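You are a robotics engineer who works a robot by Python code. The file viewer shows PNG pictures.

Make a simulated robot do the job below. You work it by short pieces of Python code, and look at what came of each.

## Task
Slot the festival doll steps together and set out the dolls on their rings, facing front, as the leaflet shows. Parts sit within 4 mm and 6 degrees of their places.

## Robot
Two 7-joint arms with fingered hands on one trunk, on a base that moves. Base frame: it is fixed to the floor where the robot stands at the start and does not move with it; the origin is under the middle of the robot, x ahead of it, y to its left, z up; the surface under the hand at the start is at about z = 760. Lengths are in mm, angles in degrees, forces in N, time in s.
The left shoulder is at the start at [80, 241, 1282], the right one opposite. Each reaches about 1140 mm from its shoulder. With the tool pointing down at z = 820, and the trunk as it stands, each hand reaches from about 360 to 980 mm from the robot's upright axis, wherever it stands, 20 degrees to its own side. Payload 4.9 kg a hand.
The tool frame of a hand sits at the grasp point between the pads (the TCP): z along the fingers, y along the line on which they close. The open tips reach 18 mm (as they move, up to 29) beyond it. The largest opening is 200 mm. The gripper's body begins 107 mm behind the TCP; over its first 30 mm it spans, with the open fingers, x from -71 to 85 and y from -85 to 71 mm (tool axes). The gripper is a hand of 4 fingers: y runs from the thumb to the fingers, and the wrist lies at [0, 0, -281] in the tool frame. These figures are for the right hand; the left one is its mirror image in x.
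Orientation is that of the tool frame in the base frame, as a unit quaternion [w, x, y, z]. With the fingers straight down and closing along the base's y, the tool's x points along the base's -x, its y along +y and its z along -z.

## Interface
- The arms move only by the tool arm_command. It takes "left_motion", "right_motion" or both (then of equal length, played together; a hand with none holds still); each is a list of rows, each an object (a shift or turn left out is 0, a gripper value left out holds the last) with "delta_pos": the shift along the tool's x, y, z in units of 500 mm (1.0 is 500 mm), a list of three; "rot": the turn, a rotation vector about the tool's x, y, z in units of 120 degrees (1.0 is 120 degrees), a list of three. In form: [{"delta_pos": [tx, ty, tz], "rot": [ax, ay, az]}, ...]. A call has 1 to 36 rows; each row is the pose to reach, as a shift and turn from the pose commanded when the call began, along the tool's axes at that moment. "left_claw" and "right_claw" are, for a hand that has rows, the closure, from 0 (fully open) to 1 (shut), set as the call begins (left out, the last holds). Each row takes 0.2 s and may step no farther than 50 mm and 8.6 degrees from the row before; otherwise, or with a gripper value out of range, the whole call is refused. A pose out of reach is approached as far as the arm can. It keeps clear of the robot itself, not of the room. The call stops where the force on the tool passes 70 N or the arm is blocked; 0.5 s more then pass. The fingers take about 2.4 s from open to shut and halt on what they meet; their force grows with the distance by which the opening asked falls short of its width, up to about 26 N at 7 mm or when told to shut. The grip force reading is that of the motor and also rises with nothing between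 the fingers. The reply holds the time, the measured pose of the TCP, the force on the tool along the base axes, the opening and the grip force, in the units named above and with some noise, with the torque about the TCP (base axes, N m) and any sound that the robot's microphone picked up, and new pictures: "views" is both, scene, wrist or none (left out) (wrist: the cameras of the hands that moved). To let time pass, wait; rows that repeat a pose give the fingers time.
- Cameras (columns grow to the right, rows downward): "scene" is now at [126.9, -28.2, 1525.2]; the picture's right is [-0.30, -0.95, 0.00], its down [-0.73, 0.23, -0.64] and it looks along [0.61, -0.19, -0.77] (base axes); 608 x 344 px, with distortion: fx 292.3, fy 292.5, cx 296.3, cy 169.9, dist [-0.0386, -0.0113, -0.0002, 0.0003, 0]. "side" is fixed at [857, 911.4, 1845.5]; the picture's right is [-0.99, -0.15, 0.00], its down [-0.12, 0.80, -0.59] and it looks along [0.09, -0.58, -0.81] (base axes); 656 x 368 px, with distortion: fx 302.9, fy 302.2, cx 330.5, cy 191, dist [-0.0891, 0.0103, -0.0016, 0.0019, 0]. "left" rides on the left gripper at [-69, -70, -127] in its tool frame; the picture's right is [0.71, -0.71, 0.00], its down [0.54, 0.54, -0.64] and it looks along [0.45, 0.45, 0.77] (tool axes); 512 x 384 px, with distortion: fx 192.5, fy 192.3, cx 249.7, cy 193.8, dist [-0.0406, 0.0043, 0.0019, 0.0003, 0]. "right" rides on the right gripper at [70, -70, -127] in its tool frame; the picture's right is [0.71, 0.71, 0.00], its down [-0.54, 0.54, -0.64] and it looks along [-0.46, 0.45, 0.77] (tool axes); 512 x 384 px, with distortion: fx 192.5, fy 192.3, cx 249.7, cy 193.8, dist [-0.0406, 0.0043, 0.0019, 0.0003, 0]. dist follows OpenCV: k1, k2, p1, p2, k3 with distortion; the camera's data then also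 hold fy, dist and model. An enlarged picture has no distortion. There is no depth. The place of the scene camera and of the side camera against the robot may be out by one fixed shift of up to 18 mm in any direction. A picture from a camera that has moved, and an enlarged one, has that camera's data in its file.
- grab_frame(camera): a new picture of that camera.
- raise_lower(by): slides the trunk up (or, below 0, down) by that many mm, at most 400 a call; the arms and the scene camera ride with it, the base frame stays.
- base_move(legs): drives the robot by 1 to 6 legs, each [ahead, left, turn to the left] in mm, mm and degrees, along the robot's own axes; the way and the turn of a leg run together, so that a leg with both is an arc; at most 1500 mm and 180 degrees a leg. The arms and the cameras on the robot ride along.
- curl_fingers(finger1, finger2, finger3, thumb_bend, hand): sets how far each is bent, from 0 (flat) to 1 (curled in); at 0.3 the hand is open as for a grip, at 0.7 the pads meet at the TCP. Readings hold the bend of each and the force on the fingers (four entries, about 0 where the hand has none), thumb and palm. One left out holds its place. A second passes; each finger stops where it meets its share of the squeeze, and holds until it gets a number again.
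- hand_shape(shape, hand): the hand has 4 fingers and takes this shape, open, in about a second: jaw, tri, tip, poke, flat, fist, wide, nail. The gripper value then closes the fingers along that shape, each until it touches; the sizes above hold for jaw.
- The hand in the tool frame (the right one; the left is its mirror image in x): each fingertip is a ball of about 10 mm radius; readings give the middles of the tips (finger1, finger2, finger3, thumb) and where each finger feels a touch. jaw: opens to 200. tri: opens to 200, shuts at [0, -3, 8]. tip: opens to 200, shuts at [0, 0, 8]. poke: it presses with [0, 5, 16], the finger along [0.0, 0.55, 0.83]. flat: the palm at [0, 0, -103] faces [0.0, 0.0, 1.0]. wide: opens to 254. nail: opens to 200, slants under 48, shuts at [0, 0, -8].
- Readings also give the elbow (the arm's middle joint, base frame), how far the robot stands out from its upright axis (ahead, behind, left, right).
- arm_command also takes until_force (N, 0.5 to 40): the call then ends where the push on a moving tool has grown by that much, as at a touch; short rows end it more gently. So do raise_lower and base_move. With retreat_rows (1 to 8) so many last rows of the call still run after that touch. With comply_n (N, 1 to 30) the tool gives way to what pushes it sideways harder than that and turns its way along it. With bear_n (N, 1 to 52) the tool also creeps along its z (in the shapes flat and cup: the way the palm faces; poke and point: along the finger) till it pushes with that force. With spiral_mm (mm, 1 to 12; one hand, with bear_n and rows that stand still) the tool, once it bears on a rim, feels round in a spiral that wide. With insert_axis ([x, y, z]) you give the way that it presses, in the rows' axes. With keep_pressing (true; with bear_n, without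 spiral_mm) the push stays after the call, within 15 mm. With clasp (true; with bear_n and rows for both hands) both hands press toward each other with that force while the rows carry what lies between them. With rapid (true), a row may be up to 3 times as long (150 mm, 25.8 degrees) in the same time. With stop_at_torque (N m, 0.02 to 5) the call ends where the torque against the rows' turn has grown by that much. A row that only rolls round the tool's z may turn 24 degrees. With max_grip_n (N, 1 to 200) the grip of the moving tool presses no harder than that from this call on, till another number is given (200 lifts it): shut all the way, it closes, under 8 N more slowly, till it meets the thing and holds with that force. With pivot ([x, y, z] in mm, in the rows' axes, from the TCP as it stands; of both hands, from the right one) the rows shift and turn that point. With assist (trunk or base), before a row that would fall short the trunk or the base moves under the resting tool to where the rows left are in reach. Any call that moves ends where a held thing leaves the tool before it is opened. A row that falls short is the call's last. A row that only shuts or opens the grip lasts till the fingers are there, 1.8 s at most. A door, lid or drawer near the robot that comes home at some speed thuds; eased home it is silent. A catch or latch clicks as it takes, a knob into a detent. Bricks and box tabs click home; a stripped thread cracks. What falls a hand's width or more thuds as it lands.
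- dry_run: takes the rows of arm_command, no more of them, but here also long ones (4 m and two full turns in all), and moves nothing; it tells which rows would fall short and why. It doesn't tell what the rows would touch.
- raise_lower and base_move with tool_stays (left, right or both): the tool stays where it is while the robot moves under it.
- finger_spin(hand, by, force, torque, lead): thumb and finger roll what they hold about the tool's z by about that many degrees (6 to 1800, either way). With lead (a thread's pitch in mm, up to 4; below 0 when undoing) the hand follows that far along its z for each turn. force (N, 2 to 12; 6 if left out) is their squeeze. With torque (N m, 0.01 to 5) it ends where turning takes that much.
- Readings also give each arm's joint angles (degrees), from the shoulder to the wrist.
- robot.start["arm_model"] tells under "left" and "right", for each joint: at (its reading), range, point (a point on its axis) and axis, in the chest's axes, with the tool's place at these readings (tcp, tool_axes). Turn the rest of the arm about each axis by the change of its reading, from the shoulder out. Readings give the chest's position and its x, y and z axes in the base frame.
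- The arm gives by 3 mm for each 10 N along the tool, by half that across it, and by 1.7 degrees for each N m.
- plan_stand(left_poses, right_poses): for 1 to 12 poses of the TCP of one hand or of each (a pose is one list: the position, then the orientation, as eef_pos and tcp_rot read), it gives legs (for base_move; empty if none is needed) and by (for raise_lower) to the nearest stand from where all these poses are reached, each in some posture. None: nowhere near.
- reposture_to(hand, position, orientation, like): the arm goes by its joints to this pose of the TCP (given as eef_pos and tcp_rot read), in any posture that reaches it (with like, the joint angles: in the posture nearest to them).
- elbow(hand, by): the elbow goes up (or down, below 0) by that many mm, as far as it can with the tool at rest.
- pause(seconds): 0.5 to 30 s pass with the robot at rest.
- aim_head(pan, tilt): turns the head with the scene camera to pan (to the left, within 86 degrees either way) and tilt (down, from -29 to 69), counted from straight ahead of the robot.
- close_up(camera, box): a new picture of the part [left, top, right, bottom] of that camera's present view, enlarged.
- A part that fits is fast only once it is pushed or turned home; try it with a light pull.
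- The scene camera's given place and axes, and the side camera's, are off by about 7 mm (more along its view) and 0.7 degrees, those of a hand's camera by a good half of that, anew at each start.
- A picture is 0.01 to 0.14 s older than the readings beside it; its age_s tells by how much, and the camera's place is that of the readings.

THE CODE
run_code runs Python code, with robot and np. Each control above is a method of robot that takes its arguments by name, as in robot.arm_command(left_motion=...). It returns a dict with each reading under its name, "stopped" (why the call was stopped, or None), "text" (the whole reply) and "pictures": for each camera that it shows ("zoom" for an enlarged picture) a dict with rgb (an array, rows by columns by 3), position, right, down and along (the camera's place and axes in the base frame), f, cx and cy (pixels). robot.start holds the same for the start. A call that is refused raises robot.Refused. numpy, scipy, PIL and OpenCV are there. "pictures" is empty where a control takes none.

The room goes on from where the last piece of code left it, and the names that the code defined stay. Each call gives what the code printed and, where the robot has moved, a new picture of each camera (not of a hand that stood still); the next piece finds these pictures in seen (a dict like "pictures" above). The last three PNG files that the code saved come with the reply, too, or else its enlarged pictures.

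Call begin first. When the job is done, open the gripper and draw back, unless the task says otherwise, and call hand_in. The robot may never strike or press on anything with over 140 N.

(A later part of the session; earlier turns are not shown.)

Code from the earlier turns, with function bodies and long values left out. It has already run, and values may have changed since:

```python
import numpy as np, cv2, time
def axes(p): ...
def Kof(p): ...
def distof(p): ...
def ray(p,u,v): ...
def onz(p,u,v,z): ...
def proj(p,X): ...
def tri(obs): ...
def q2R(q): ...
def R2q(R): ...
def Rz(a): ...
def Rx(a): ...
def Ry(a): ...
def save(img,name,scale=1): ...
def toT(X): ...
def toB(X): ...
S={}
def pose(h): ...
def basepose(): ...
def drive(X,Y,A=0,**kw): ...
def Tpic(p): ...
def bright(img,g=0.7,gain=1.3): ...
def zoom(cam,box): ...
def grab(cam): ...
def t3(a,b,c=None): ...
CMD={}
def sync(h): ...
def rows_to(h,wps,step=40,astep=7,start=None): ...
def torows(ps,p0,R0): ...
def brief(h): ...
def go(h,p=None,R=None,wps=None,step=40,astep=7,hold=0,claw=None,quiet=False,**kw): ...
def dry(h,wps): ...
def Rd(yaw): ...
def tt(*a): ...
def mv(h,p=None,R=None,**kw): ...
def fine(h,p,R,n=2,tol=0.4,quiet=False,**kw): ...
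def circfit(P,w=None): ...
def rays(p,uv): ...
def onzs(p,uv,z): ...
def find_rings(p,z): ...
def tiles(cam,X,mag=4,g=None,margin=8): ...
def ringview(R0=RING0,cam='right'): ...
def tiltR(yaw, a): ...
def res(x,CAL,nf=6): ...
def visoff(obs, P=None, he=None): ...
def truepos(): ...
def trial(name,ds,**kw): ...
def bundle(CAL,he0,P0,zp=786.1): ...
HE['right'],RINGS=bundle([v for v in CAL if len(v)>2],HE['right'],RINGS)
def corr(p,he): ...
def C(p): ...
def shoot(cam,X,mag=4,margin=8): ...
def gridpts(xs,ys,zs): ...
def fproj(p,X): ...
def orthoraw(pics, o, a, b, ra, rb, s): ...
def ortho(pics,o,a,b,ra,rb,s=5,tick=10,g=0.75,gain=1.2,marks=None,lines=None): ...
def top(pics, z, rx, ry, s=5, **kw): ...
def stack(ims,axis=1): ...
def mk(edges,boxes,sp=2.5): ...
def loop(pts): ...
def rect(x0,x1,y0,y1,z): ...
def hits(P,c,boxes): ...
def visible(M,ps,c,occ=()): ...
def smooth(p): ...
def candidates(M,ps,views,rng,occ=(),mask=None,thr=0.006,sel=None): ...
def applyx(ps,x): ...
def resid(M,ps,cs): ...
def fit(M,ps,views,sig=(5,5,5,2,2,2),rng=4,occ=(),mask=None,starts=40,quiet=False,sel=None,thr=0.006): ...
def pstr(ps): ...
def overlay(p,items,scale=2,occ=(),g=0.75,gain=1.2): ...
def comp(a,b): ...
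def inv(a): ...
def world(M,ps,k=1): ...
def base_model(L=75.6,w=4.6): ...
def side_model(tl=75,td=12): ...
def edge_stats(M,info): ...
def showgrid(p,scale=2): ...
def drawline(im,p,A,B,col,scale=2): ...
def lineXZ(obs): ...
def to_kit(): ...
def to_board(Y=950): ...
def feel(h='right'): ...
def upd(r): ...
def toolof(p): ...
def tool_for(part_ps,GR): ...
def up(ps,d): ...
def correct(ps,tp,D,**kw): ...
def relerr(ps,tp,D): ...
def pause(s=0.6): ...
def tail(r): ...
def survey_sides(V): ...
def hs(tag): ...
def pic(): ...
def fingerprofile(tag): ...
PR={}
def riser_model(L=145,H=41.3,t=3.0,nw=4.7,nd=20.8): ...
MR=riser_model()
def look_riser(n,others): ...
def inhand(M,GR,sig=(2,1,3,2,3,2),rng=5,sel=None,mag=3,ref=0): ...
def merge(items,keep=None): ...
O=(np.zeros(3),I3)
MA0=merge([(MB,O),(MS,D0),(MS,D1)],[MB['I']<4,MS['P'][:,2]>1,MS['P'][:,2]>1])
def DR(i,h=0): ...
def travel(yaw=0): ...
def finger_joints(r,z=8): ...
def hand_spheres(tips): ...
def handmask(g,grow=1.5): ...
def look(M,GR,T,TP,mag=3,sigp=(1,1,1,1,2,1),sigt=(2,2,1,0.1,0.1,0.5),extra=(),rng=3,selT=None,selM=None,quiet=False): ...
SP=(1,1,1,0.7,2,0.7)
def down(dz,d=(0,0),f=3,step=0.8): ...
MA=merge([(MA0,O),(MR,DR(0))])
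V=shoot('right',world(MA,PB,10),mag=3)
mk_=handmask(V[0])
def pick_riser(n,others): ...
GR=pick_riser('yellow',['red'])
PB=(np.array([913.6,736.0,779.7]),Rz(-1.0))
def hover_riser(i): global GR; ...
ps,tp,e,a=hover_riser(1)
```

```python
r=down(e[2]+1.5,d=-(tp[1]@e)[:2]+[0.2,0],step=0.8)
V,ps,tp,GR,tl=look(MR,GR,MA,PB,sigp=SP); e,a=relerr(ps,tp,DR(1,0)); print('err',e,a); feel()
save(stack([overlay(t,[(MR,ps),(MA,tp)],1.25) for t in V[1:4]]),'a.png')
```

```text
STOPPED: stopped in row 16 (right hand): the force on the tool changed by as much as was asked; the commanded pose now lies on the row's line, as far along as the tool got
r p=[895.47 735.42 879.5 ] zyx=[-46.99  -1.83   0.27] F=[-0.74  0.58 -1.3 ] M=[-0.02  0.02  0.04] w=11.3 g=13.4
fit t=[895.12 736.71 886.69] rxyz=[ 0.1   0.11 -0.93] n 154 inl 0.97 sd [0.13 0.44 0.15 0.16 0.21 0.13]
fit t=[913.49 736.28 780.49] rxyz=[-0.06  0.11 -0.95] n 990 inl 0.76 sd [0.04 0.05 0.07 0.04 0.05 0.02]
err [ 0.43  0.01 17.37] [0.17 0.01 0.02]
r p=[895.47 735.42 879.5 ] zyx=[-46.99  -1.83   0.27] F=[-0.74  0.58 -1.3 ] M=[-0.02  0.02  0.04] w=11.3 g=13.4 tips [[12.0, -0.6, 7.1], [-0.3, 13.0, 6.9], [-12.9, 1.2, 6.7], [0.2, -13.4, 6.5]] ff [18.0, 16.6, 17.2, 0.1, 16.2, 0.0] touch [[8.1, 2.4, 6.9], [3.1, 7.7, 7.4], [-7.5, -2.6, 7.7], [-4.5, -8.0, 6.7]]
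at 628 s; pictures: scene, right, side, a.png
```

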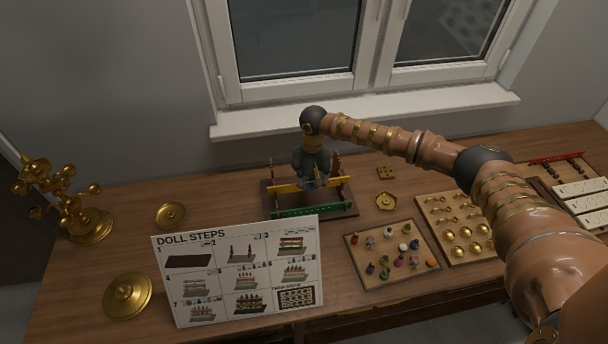

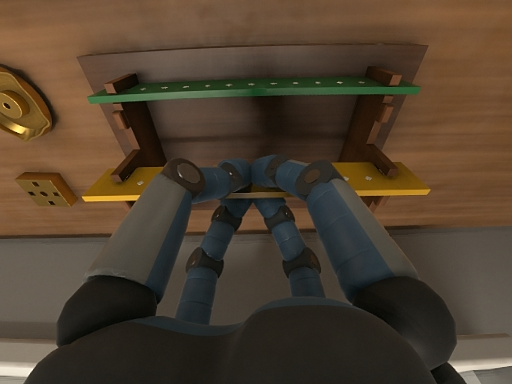

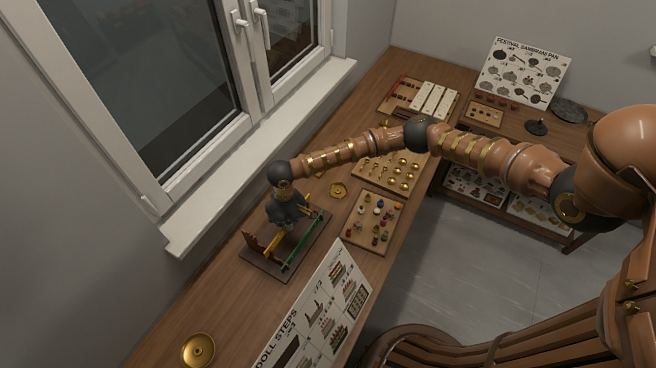

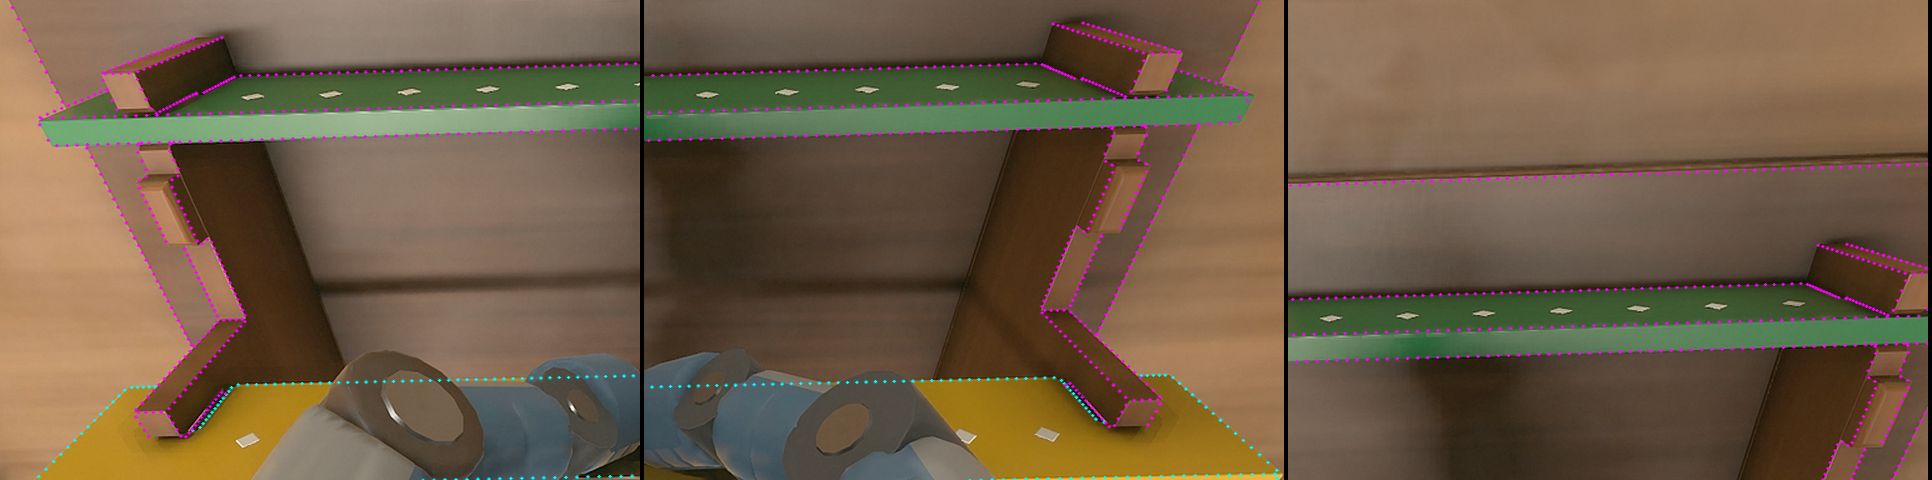

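```python
r=down(e[2]+1.5,step=0.8,f=4)
V,ps,tp,GR,tl=look(MR,GR,MA,PB,sigp=SP); e,a=relerr(ps,tp,DR(1,0)); print('err',e,a); feel()
save(stack([overlay(t,[(MR,ps),(MA,tp)],1.25) for t in V[1:4]]),'a.png')
```

```text
STOPPED: stopped in row 24 (right hand): the force on the tool changed by as much as was asked; the commanded pose now lies on the row's line, as far along as the tool got
r p=[894.7  734.93 863.  ] zyx=[-46.99  -1.83   0.27] F=[-0.27 -0.42  0.8 ] M=[-0.    0.01  0.01] w=11.3 g=13.9
fit t=[895.45 737.9  869.76] rxyz=[ 0.08  0.04 -0.82] n 143 inl 0.96 sd [0.14 0.51 0.16 0.17 0.23 0.14]
fit t=[914.01 737.14 781.01] rxyz=[-0.09  0.08 -0.92] n 1000 inl 0.77 sd [0.04 0.06 0.09 0.05 0.05 0.02]
err [ 0.31  0.32 -0.08] [ 0.16 -0.04  0.1 ]
r p=[894.7  734.93 863.  ] zyx=[-46.99  -1.83   0.27] F=[-0.27 -0.42  0.8 ] M=[-0.    0.01  0.01] w=11.3 g=13.9 tips [[12.0, -0.6, 7.1], [-0.3, 13.0, 6.9], [-12.9, 1.2, 6.7], [0.2, -13.4, 6.5]] ff [17.8, 16.8, 17.5, 0.0, 16.2, 0.0] touch [[6.9, 3.0, 7.2], [3.3, 8.6, 5.8], [-8.1, -1.8, 6.9], [-3.8, -7.5, 6.7]]
at 634 s; pictures: scene, right, side, a.png
```

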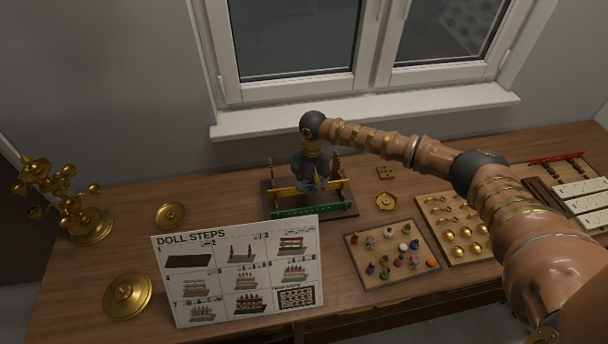

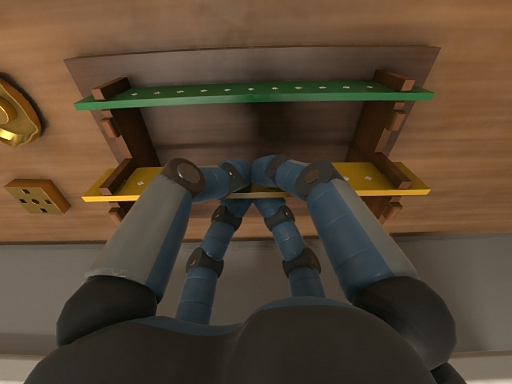

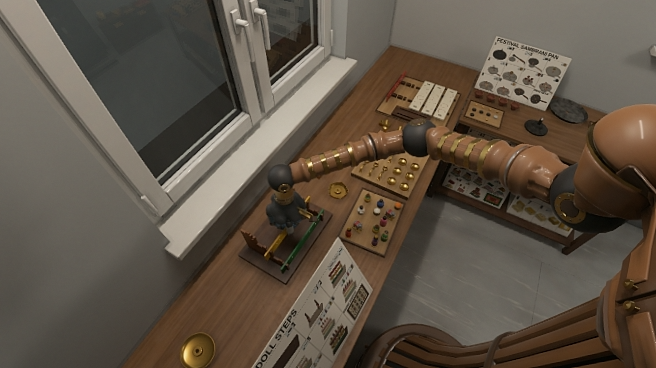

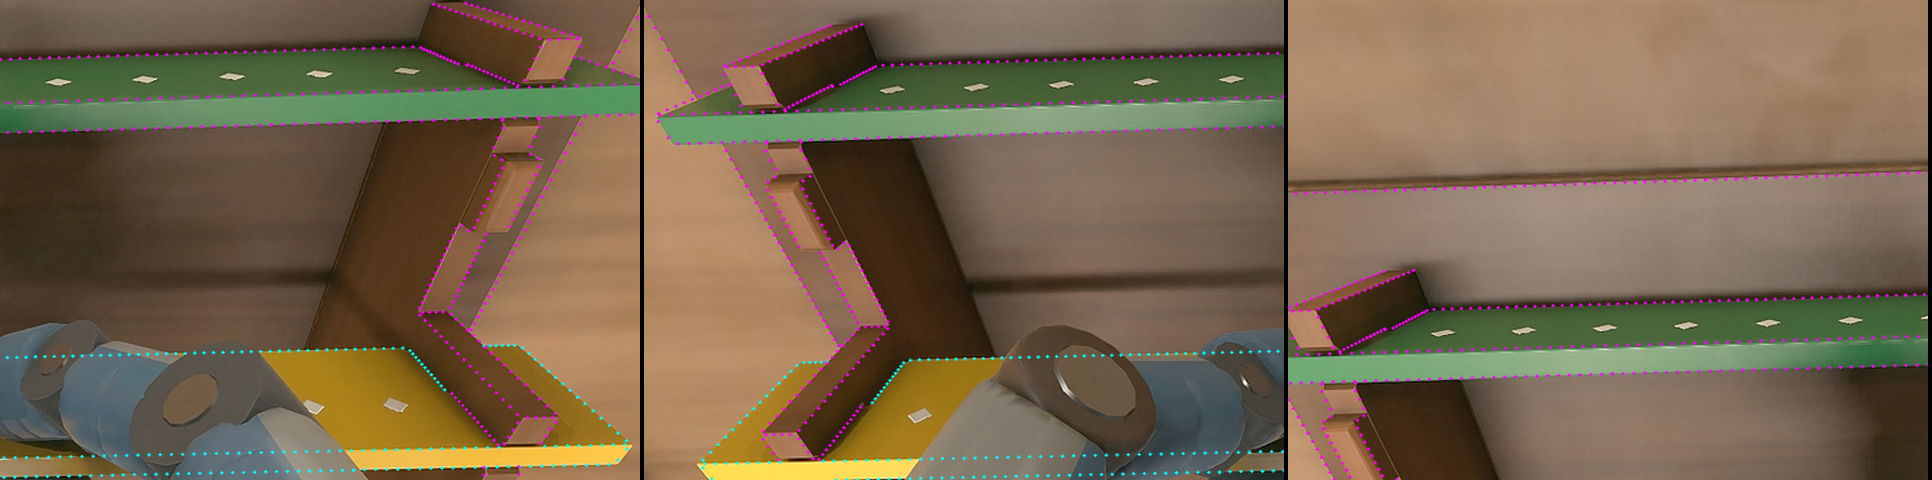

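```python
def finish_riser(i):
    global MA
    r=down(4,f=8,step=0.5)
    if np.linalg.norm(S['right_force'])>3: go('right',CMD['right'][0]+[0,0,2.0],step=1)
    r=go('right',claw=0.84,hold=4); pause()
    r=go('right',CMD['right'][0]+[0,0,30],step=4,until_force=4); assert not r['stopped']
    r=go('right',CMD['right'][0]+[5,0,110],step=20)
    V=shoot('right',world(merge([(MA,O),(MR,DR(i))]),PB,10),mag=3); mk_=handmask(V[0])
    tp,_=fit(MA,PB,[V],sig=(2,2,1,0.1,0.1,0.5),mask=mk_,occ=[(MR,comp(PB,DR(i)))]); ps,_=fit(MR,comp(tp,DR(i)),[V],sig=(1,1,1,0.5,1,0.3),mask=mk_,occ=[(MA,tp)]); print('err',*relerr(ps,tp,DR(i)))
    save(overlay(V[0],[(MR,ps),(MA,tp)],2),'b.png')
    MA=merge([(MA,O),(MR,DR(i))])
finish_riser(1)
GR=pick_riser('red',[])
```

```text
STOPPED: stopped in row 9 (right hand): the force on the tool changed by as much as was asked; the commanded pose now lies on the row's line, as far along as the tool got
r p=[894.28 734.03 862.9 ] zyx=[-46.99  -1.83   0.27] F=[0.5  0.39 2.9 ] M=[ 0.   -0.01 -0.03] w=11.2 g=12.1
r p=[894.88 735.31 861.8 ] zyx=[-46.99  -1.83   0.27] F=[ 0.04 -0.41 -1.3 ] M=[ 0.01 -0.01  0.03] w=32.2 g=0.0
r p=[895.4  734.76 892.5 ] zyx=[-46.99  -1.86   0.38] F=[-1.35  0.79  0.3 ] M=[-0.01 -0.   -0.02] w=32.2 g=0.0
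r p=[ 899.35  735.88 1001.9 ] zyx=[-46.99  -1.86   0.38] F=[-0.01  0.32  0.2 ] M=[-0.04 -0.01  0.02] w=32.2 g=0.1
fit t=[913.5  736.49 779.75] rxyz=[ 0.03  0.1  -1.01] n 1085 inl 0.74 sd [0.03 0.04 0.09 0.04 0.04 0.02]
fit t=[894.75 736.6  868.05] rxyz=[ 0.06  0.39 -1.  ] n 383 inl 0.99 sd [0.1  0.44 0.24 0.28 0.1  0.1 ]
err [ 0.1  -0.18 -0.53] [0.03 0.29 0.  ]
r p=[ 773.14  601.4  1129.9 ] zyx=[-45.     0.02  -0.11] F=[-0.33 -0.55  0.2 ] M=[-0.03 -0.   -0.03] w=32.2 g=0.1
base [111.48 408.89   0.6 ] None
base [98.5  28.19  0.8 ] None
r p=[ 896.18 -372.88 1002.4 ] zyx=[-45.5    0.14  -0.09] F=[-1.09 -0.5  -0.5 ] M=[0. 0. 0.] w=32.2 g=0.1
r p=[ 898.48 -371.61  860.8 ] zyx=[-45.6   -0.5    0.12] F=[0.12 0.26 0.1 ] M=[-0.01  0.02  0.  ] w=32.2 g=0.0
fit t=[ 893.26 -368.45  809.74] rxyz=[ 0.02  0.08 -0.32] n 449 inl 0.61 sd [0.1  0.22 0.19 0.09 0.08 0.05]
tool in riser frame [ 2.02 -1.08 51.14] [ 0.16 -0.53 -0.08]
r p=[ 893.79 -367.79  835.3 ] zyx=[-45.6   -0.5    0.12] F=[ 0.13 -0.06 -0.4 ] M=[-0.04  0.03  0.01] w=32.2 g=0.1
fit t=[ 893.78 -369.87  810.67] rxyz=[ 0.02  0.06 -0.41] n 451 inl 0.56 sd [0.09 0.24 0.16 0.09 0.09 0.06]
tool in riser frame [-0.92  1.86 25.01] [ 0.22 -0.57 -0.04]
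r p=[ 893.61 -372.54  807.5 ] zyx=[-45.6   -0.5    0.12] F=[-0.29 -0.96  0.5 ] M=[ 0.03 -0.01 -0.01] w=32.2 g=0.1
fit t=[ 894.75 -370.66  810.38] rxyz=[ 0.01  0.03 -0.5 ] n 453 inl 0.58 sd [0.09 0.28 0.12 0.09 0.09 0.08]
tool in riser frame [-0.11 -1.97 -2.79] [ 0.18 -0.55 -0.01]
r p=[ 894.   -370.69  808.8 ] zyx=[-45.6   -0.5    0.12] F=[ 0.29 -0.21 -0.3 ] M=[-0.02 -0.01 -0.01] w=32.2 g=0.0
r p=[ 894.07 -370.88  808.6 ] zyx=[-45.6   -0.5    0.12] F=[0.84 0.62 0.1 ] M=[ 0.06 -0.02 -0.01] w=12.2 g=14.1
r p=[ 894.07 -370.88  808.6 ] zyx=[-45.6   -0.5    0.12] F=[ 0.4   0.36 -0.1 ] M=[ 0.    0.   -0.03] w=12.4 g=14.1 tips [[11.7, -2.9, 5.6], [-0.8, 13.4, 7.7], [-13.6, 1.4, 6.4], [0.3, -13.3, 7.3]] ff [13.4, 13.7, 16.1, 0.1, 14.1, 0.0] touch [[6.7, 1.6, 7.0], [2.1, 7.9, 5.8], [-8.5, -2.3, 7.5], [-4.1, -9.4, 7.3]]
r p=[ 895.23 -369.39  826.3 ] zyx=[-45.6   -0.5    0.12] F=[ 0.44 -0.05 -0.4 ] M=[ 0.01 -0.02 -0.03] w=12.3 g=13.9
r p=[ 894.28 -369.42  868.5 ] zyx=[-45.6   -0.5    0.12] F=[ 0.5   0.08 -0.5 ] M=[-0.    0.01 -0.02] w=11.3 g=13.9
r p=[ 863.78 -370.41  975.5 ] zyx=[-45.6   -0.5    0.12] F=[-0.79 -0.18 -0.1 ] M=[ 0.01  0.   -0.02] w=12.4 g=14.0
r p=[ 863.97 -370.34  975.3 ] zyx=[-45.6   -0.39   0.15] F=[ 0.23 -0.34  0.2 ] M=[ 0.02 -0.03  0.  ] w=12.4 g=13.7 tips [[11.8, -2.6, 7.0], [-0.8, 13.4, 7.7], [-13.6, 1.4, 6.4], [-0.6, -14.3, 7.0]] ff [16.6, 16.0, 17.7, 0.0, 16.3, 0.0] touch [[8.3, 3.0, 6.8], [3.7, 8.1, 6.7], [-9.1, -2.9, 7.0], [-3.9, -8.8, 6.1]]
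fit t=[ 864.16 -369.08  980.25] rxyz=[0.18 0.55 0.3 ] n 453 inl 0.69 sd [0.12 0.43 0.13 0.17 0.16 0.12]
in hand t=[0.28 0.57 4.41] rxyz=[-0.01  1.04  0.75]
at 680 s; pictures: scene, right, left, side, b.png, a.png
```

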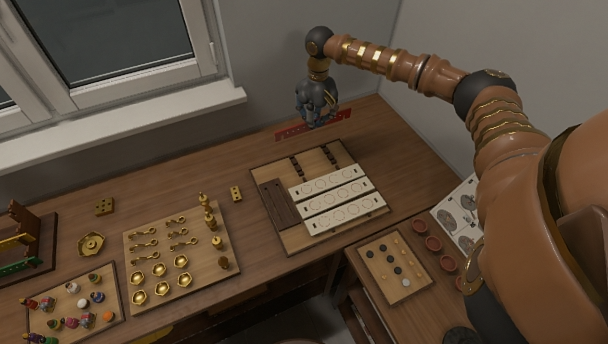

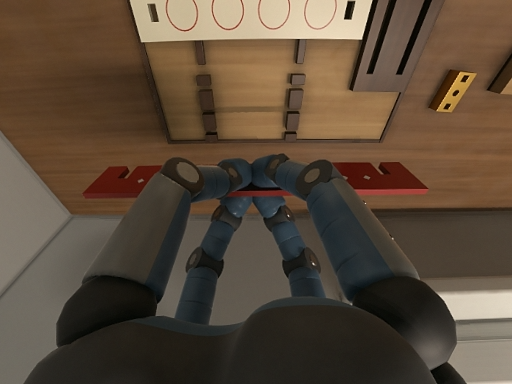

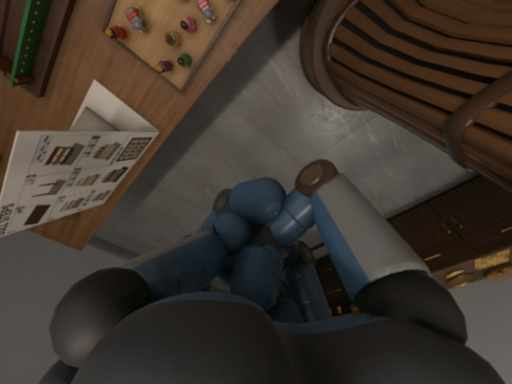

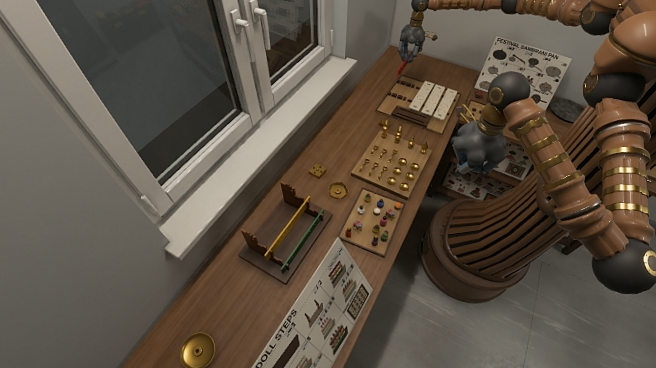

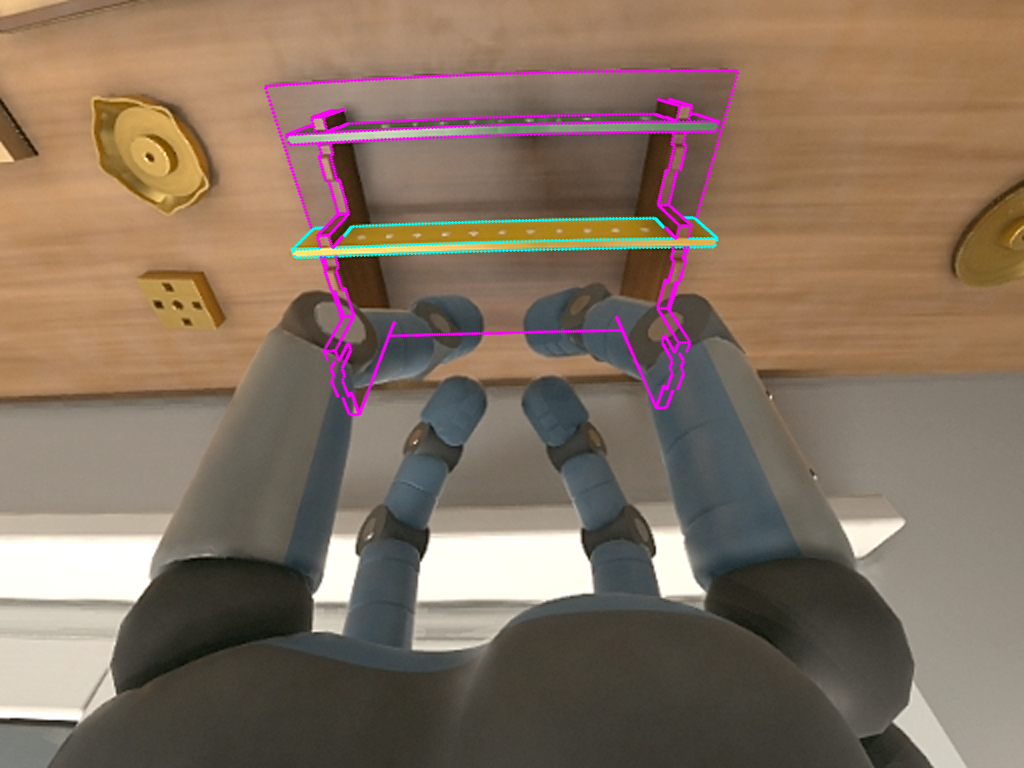

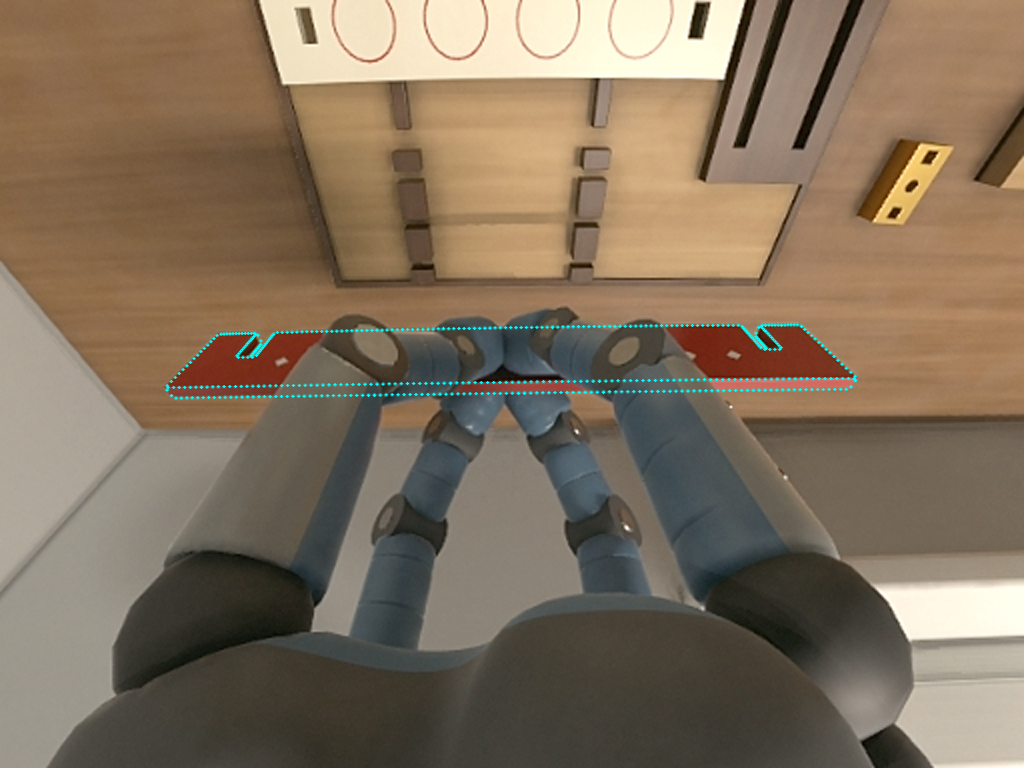

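```python
ps,tp,e,a=hover_riser(2)
```

```text
r p=[ 718.9 -293.1 1132.1] zyx=[-44.68   0.05  -0.22] F=[-0.43  0.59 -1.5 ] M=[-0.02  0.02  0.04] w=11.8 g=14.1
base [134.7  458.52   1.3 ] None
base [150.49 921.55   0.2 ] None
fit t=[ 761.65  599.92 1136.65] rxyz=[0.03 1.23 1.11] n 453 inl 0.69 sd [0.12 0.46 0.14 0.18 0.16 0.13]
in hand t=[0.34 1.04 4.43] rxyz=[0.12 0.95 0.9 ]
r p=[956.56 733.07 990.3 ] zyx=[-46.75  -0.87  -0.32] F=[ 0.18  0.38 -1.  ] M=[0.01 0.01 0.  ] w=11.8 g=13.5
fit t=[955.39 731.89 994.99] rxyz=[-0.1   0.05 -0.64] n 219 inl 0.91 sd [0.12 0.41 0.14 0.16 0.19 0.12]
fit t=[912.34 734.79 778.67] rxyz=[-0.07  0.08 -1.03] n 1674 inl 0.77 sd [0.03 0.03 0.07 0.03 0.02 0.01]
err [-0.2  -2.39  2.58] [-0.03 -0.03  0.39]
fit t=[955.91 738.54 970.05] rxyz=[-0.2  -0.35 -1.13] n 220 inl 0.92 sd [0.12 0.41 0.14 0.15 0.19 0.12]
fit t=[912.77 737.62 779.66] rxyz=[-0.    0.07 -1.01] n 1554 inl 0.77 sd [0.03 0.04 0.06 0.03 0.02 0.01]
err [-0.12  1.67 -1.35] [-0.19 -0.42 -0.12]
fit t=[956.27 734.64 958.83] rxyz=[ 0.27  0.13 -1.06] n 220 inl 0.94 sd [0.11 0.42 0.14 0.16 0.18 0.12]
fit t=[913.29 734.78 778.19] rxyz=[-0.04  0.04 -0.94] n 1526 inl 0.79 sd [0.03 0.04 0.06 0.03 0.02 0.01]
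err [-0.17  0.44 -1.13] [ 0.3   0.09 -0.12]
r p=[957.74 735.1  935.6 ] zyx=[-47.16  -0.64   0.2 ] F=[ 0.33  0.55 -0.7 ] M=[-0.02 -0.02 -0.01] w=11.7 g=14.4
fit t=[957.25 737.05 940.07] rxyz=[ 0.17  0.33 -0.96] n 167 inl 0.95 sd [0.13 0.47 0.15 0.17 0.21 0.14]
fit t=[914.   736.7  779.93] rxyz=[-0.   -0.1  -0.85] n 1362 inl 0.87 sd [0.03 0.04 0.07 0.04 0.03 0.01]
err [ 0.52  0.99 26.27] [ 0.17  0.43 -0.1 ]
at 706 s; pictures: scene, right, left, side, a.png
```

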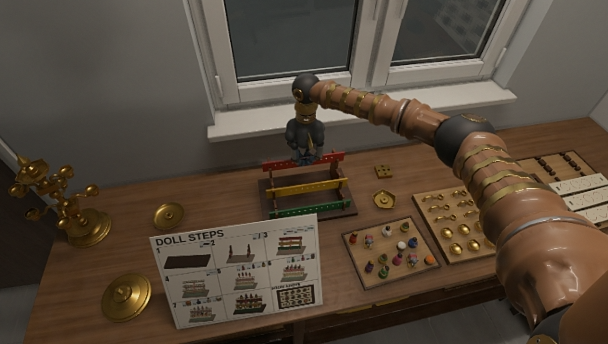

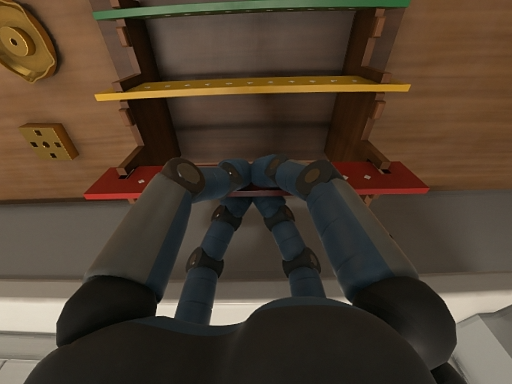

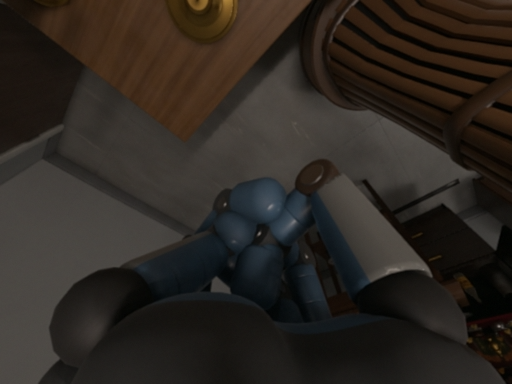

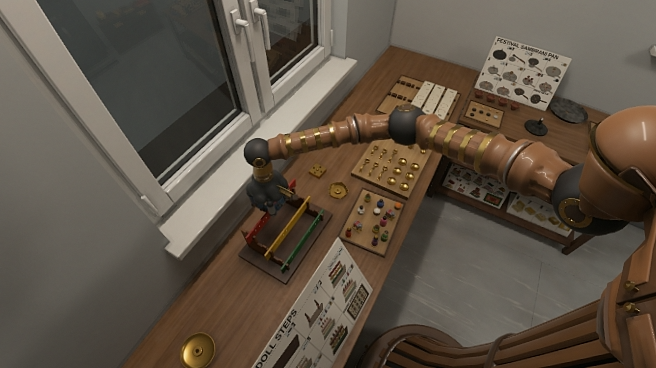

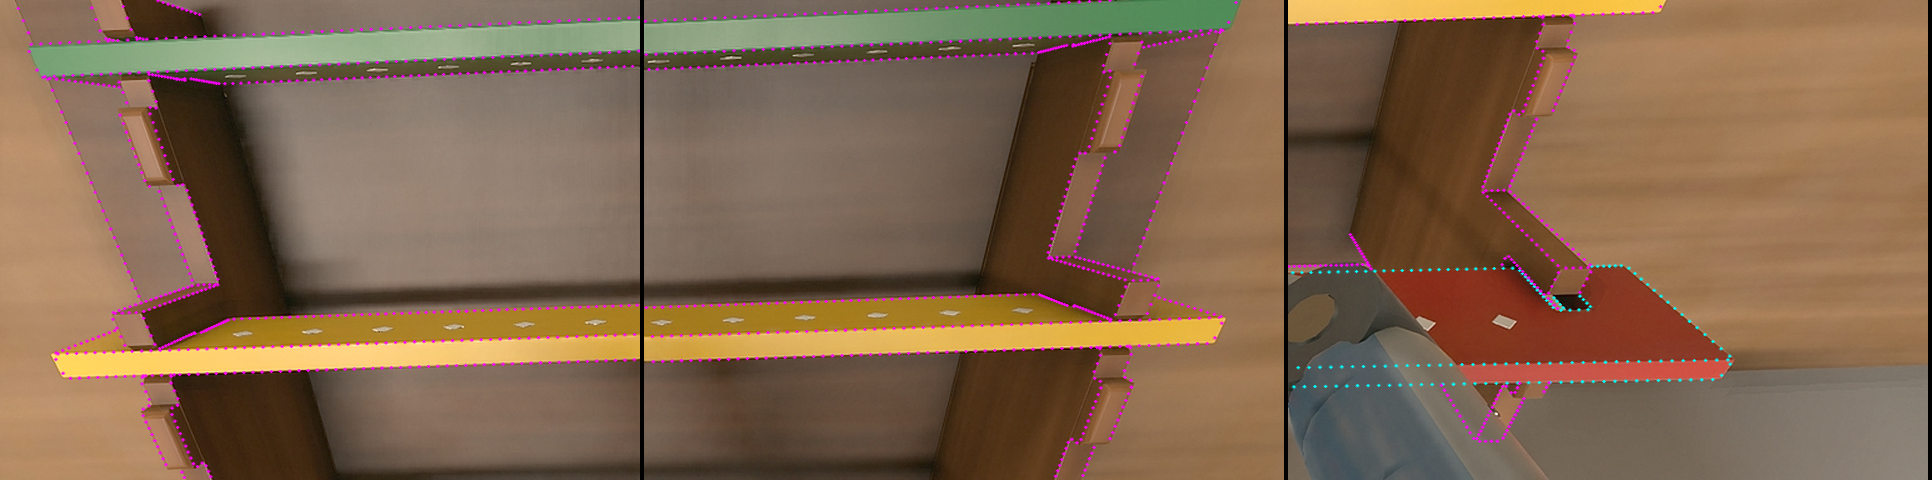

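```python
r=down(e[2]+1.5,d=-(tp[1]@e)[:2]*0.7,step=0.8,f=4)
V,ps,tp,GR,tl=look(MR,GR,MA,PB,sigp=SP); e,a=relerr(ps,tp,DR(2,0)); print('err',e,a); feel()
if abs(e[2])<1.0: finish_riser(2)
else: save(stack([overlay(t,[(MR,ps),(MA,tp)],1.25) for t in V[1:4]]),'a.png')
```

```text
STOPPED: stopped in row 36 (right hand): the force on the tool changed by as much as was asked; the commanded pose now lies on the row's line, as far along as the tool got
r p=[956.9 733.3 908.9] zyx=[-47.16  -0.64   0.2 ] F=[ 1.36 -1.1  -0.1 ] M=[ 0.01 -0.02  0.  ] w=11.8 g=14.1
fit t=[956.14 733.84 914.54] rxyz=[ 0.12  0.4  -0.96] n 142 inl 0.98 sd [0.15 0.51 0.17 0.18 0.22 0.14]
fit t=[913.2  735.14 780.5 ] rxyz=[ 0.14 -0.14 -0.95] n 1311 inl 0.89 sd [0.03 0.04 0.06 0.03 0.03 0.01]
err [ 0.27 -0.26  0.14] [-0.02  0.54 -0.01]
r p=[956.9 733.3 908.9] zyx=[-47.16  -0.64   0.2 ] F=[ 1.36 -1.1  -0.1 ] M=[ 0.01 -0.02  0.  ] w=11.8 g=14.1 tips [[12.4, -1.2, 7.4], [0.0, 13.3, 7.5], [-13.6, 1.4, 6.4], [0.0, -12.9, 6.7]] ff [16.3, 15.8, 18.0, 0.0, 16.8, 0.1] touch [[7.4, 2.8, 7.0], [2.0, 7.9, 7.4], [-7.6, -2.9, 7.5], [-4.2, -8.1, 6.9]]
STOPPED: stopped in row 9 (right hand): the force on the tool changed by as much as was asked; the commanded pose now lies on the row's line, as far along as the tool got
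r p=[956.82 732.95 908.8 ] zyx=[-47.16  -0.72   0.06] F=[0.48 1.03 1.4 ] M=[ 0.    0.   -0.02] w=11.8 g=14.0
r p=[955.49 732.79 907.9 ] zyx=[-47.16  -0.72   0.06] F=[-0.34  0.94 -0.7 ] M=[-0.01  0.02  0.01] w=32.4 g=0.0
r p=[956.71 733.55 941.  ] zyx=[-47.16  -0.72   0.06] F=[-0.32 -0.01 -0.7 ] M=[0.04 0.01 0.05] w=32.4 g=0.1
r p=[ 961.5   734.13 1048.8 ] zyx=[-47.16  -0.72   0.06] F=[ 0.2   0.61 -0.5 ] M=[-0.02 -0.03  0.  ] w=32.4 g=0.0
fit t=[914.44 735.21 778.68] rxyz=[ 0.03 -0.06 -1.09] n 1711 inl 0.76 sd [0.03 0.03 0.08 0.03 0.03 0.01]
fit t=[957.36 734.15 912.08] rxyz=[ 0.01  0.16 -1.14] n 386 inl 0.99 sd [0.09 0.43 0.24 0.27 0.1  0.1 ]
err [ 0.07 -0.17 -0.45] [-0.02  0.22 -0.05]
at 723 s; pictures: scene, right, side, b.png
```

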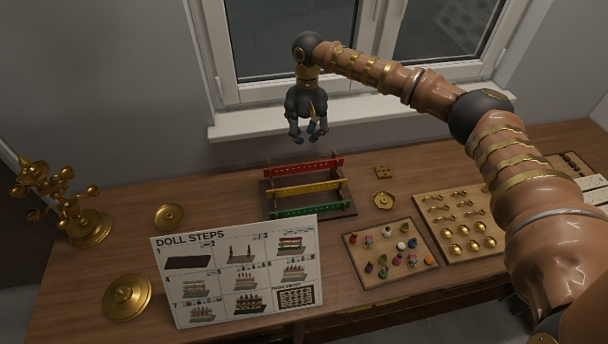

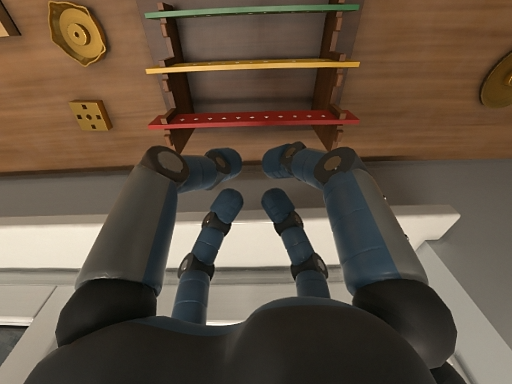

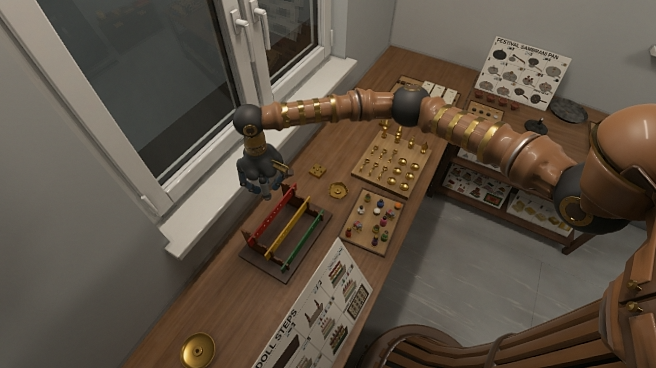

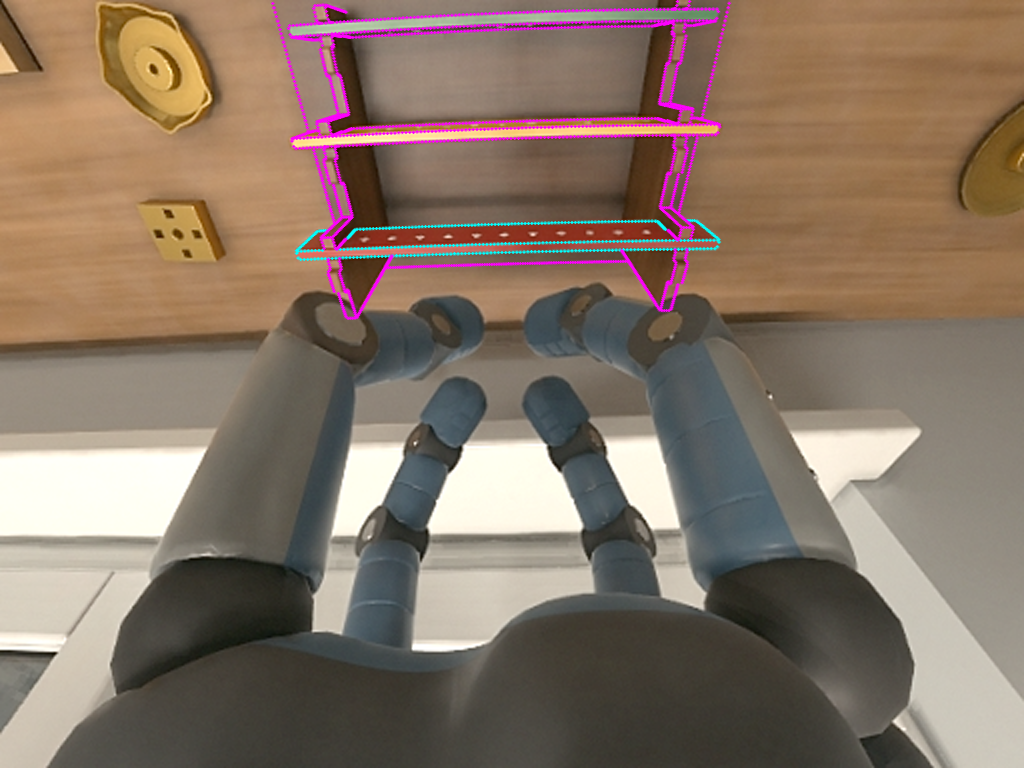

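```python
def tread_model(L=145,W=29,T=8,hx=8.8,hy=4.8):
    e=rect(-W,W,-L,L,0)
    for s in (-120,120): e+=rect(-hx,hx,s-hy,s+hy,0)
    e+=[((-W,-L,-T),(-W,L,-T))]
    n0=len(e)
    b=[((-W,-L,-T),(W,-120-hy,0)),((-W,120+hy,-T),(W,L,0)),((-W,-120+hy,-T),(W,120-hy,0)),((-W,-L,-T),(-hx,L,0)),((hx,-L,-T),(W,L,0))]
    M=mk(e,b)
    P=[M['P']];Tt=[M['T']];I=[M['I']];k=n0
    for y in (-84,-28,28,84):
        for r_ in (18.1,19.4):
            an=np.linspace(0,2*np.pi,30,endpoint=False)
            P.append(np.c_[r_*np.cos(an),y+r_*np.sin(an),0*an]);Tt.append(np.c_[-np.sin(an),np.cos(an),0*an]);I.append(np.full(30,k));k+=1;M['edges'].append(('ring',y,r_))
    M['P']=np.vstack(P);M['T']=np.vstack(Tt);M['I']=np.concatenate(I)
    return M
MT=tread_model()
def ringpose(R4):
    d=R4[3]-R4[0]; return R4.mean(0),Rz(np.degrees(np.arctan2(-d[0],d[1])))
PT=[ringpose(RINGS[4*i:4*i+4]) for i in range(3)]
travel(-45); to_kit()
fine('right',[700,-368,1000],Rd(-45),n=0,step=30,claw=0.3)
fine('right',[690,-368,940],Rd(-45),n=1,step=20)
Vt=shoot('right',gridpts(np.arange(540,830,30),np.arange(-520,-210,30),[780]),mag=3)
for i in range(3):
    ps,info=fit(MT,PT[i],[Vt],sig=(1.5,1.5,1,0.1,0.1,0.3),mask=handmask(Vt[0]),occ=[(MT,PT[j]) for j in range(3) if j!=i])
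edge_stats(MT,info)
save(top(Vt,777,(530,840),(-530,-205),3.4),'a.png')
```

```text
r p=[ 771.15  599.82 1131.  ] zyx=[-45.19   0.27  -0.17] F=[-0.25 -0.2   0.3 ] M=[-0.01  0.02  0.03] w=32.4 g=0.0
base [112.   394.28   0.6 ] None
base [99.79 44.52  0.7 ] None
r p=[ 698.63 -371.03 1000.2 ] zyx=[-45.09  -0.06  -0.25] F=[-0.57  0.11  0.6 ] M=[ 0.02 -0.    0.05] w=139.4 g=0.1
r p=[ 689.69 -370.14  938.5 ] zyx=[-44.93   0.16  -0.2 ] F=[0.18 0.38 0.1 ] M=[0.01 0.   0.02] w=139.5 g=0.0
fit t=[ 596.17 -365.8   784.  ] rxyz=[ 0.06  0.01 -0.41] n 574 inl 0.99 sd [0.02 0.06 0.1  0.06 0.1  0.02]
fit t=[ 667.14 -366.36  784.07] rxyz=[0.03 0.06 0.9 ] n 533 inl 0.98 sd [0.05 0.06 0.2  0.08 0.09 0.03]
fit t=[ 736.45 -367.83  784.18] rxyz=[ 0.06  0.07 -0.42] n 618 inl 0.99 sd [0.07 0.06 0.12 0.07 0.09 0.04]
0 ((-29, -145, 0), (29, -145, 0)) 13 13 0.06
1 ((29, -145, 0), (29, 145, 0)) 115 115 0.11
2 ((29, 145, 0), (-29, 145, 0)) 14 14 -0.03
3 ((-29, 145, 0), (-29, -145, 0)) 88 88 -0.02
4 ((-8.8, -124.8, 0), (8.8, -124.8, 0)) 10 10 -0.0
5 ((8.8, -124.8, 0), (8.8, -115.2, 0)) 5 5 0.08
6 ((8.8, -115.2, 0), (-8.8, -115.2, 0)) 10 10 0.03
7 ((-8.8, -115.2, 0), (-8.8, -124.8, 0)) 5 5 -0.04
8 ((-8.8, 115.2, 0), (8.8, 115.2, 0)) 10 10 0.07
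9 ((8.8, 115.2, 0), (8.8, 124.8, 0)) 5 5 -0.0
10 ((8.8, 124.8, 0), (-8.8, 124.8, 0)) 10 10 -0.04
11 ((-8.8, 124.8, 0), (-8.8, 115.2, 0)) 5 5 -0.0
12 ((-29, -145, -8), (-29, 145, -8)) 88 88 -0.13
13 ('ring', -84, 18.1) 30 30 0.17
14 ('ring', -84, 19.4) 30 30 0.02
15 ('ring', -28, 18.1) 30 30 0.13
16 ('ring', -28, 19.4) 30 30 0.01
17 ('ring', 28, 18.1) 30 30 0.16
18 ('ring', 28, 19.4) 30 30 -0.02
19 ('ring', 84, 18.1) 30 30 0.13
20 ('ring', 84, 19.4) 30 30 0.02
at 738 s; pictures: scene, right, left, side, a.png
```

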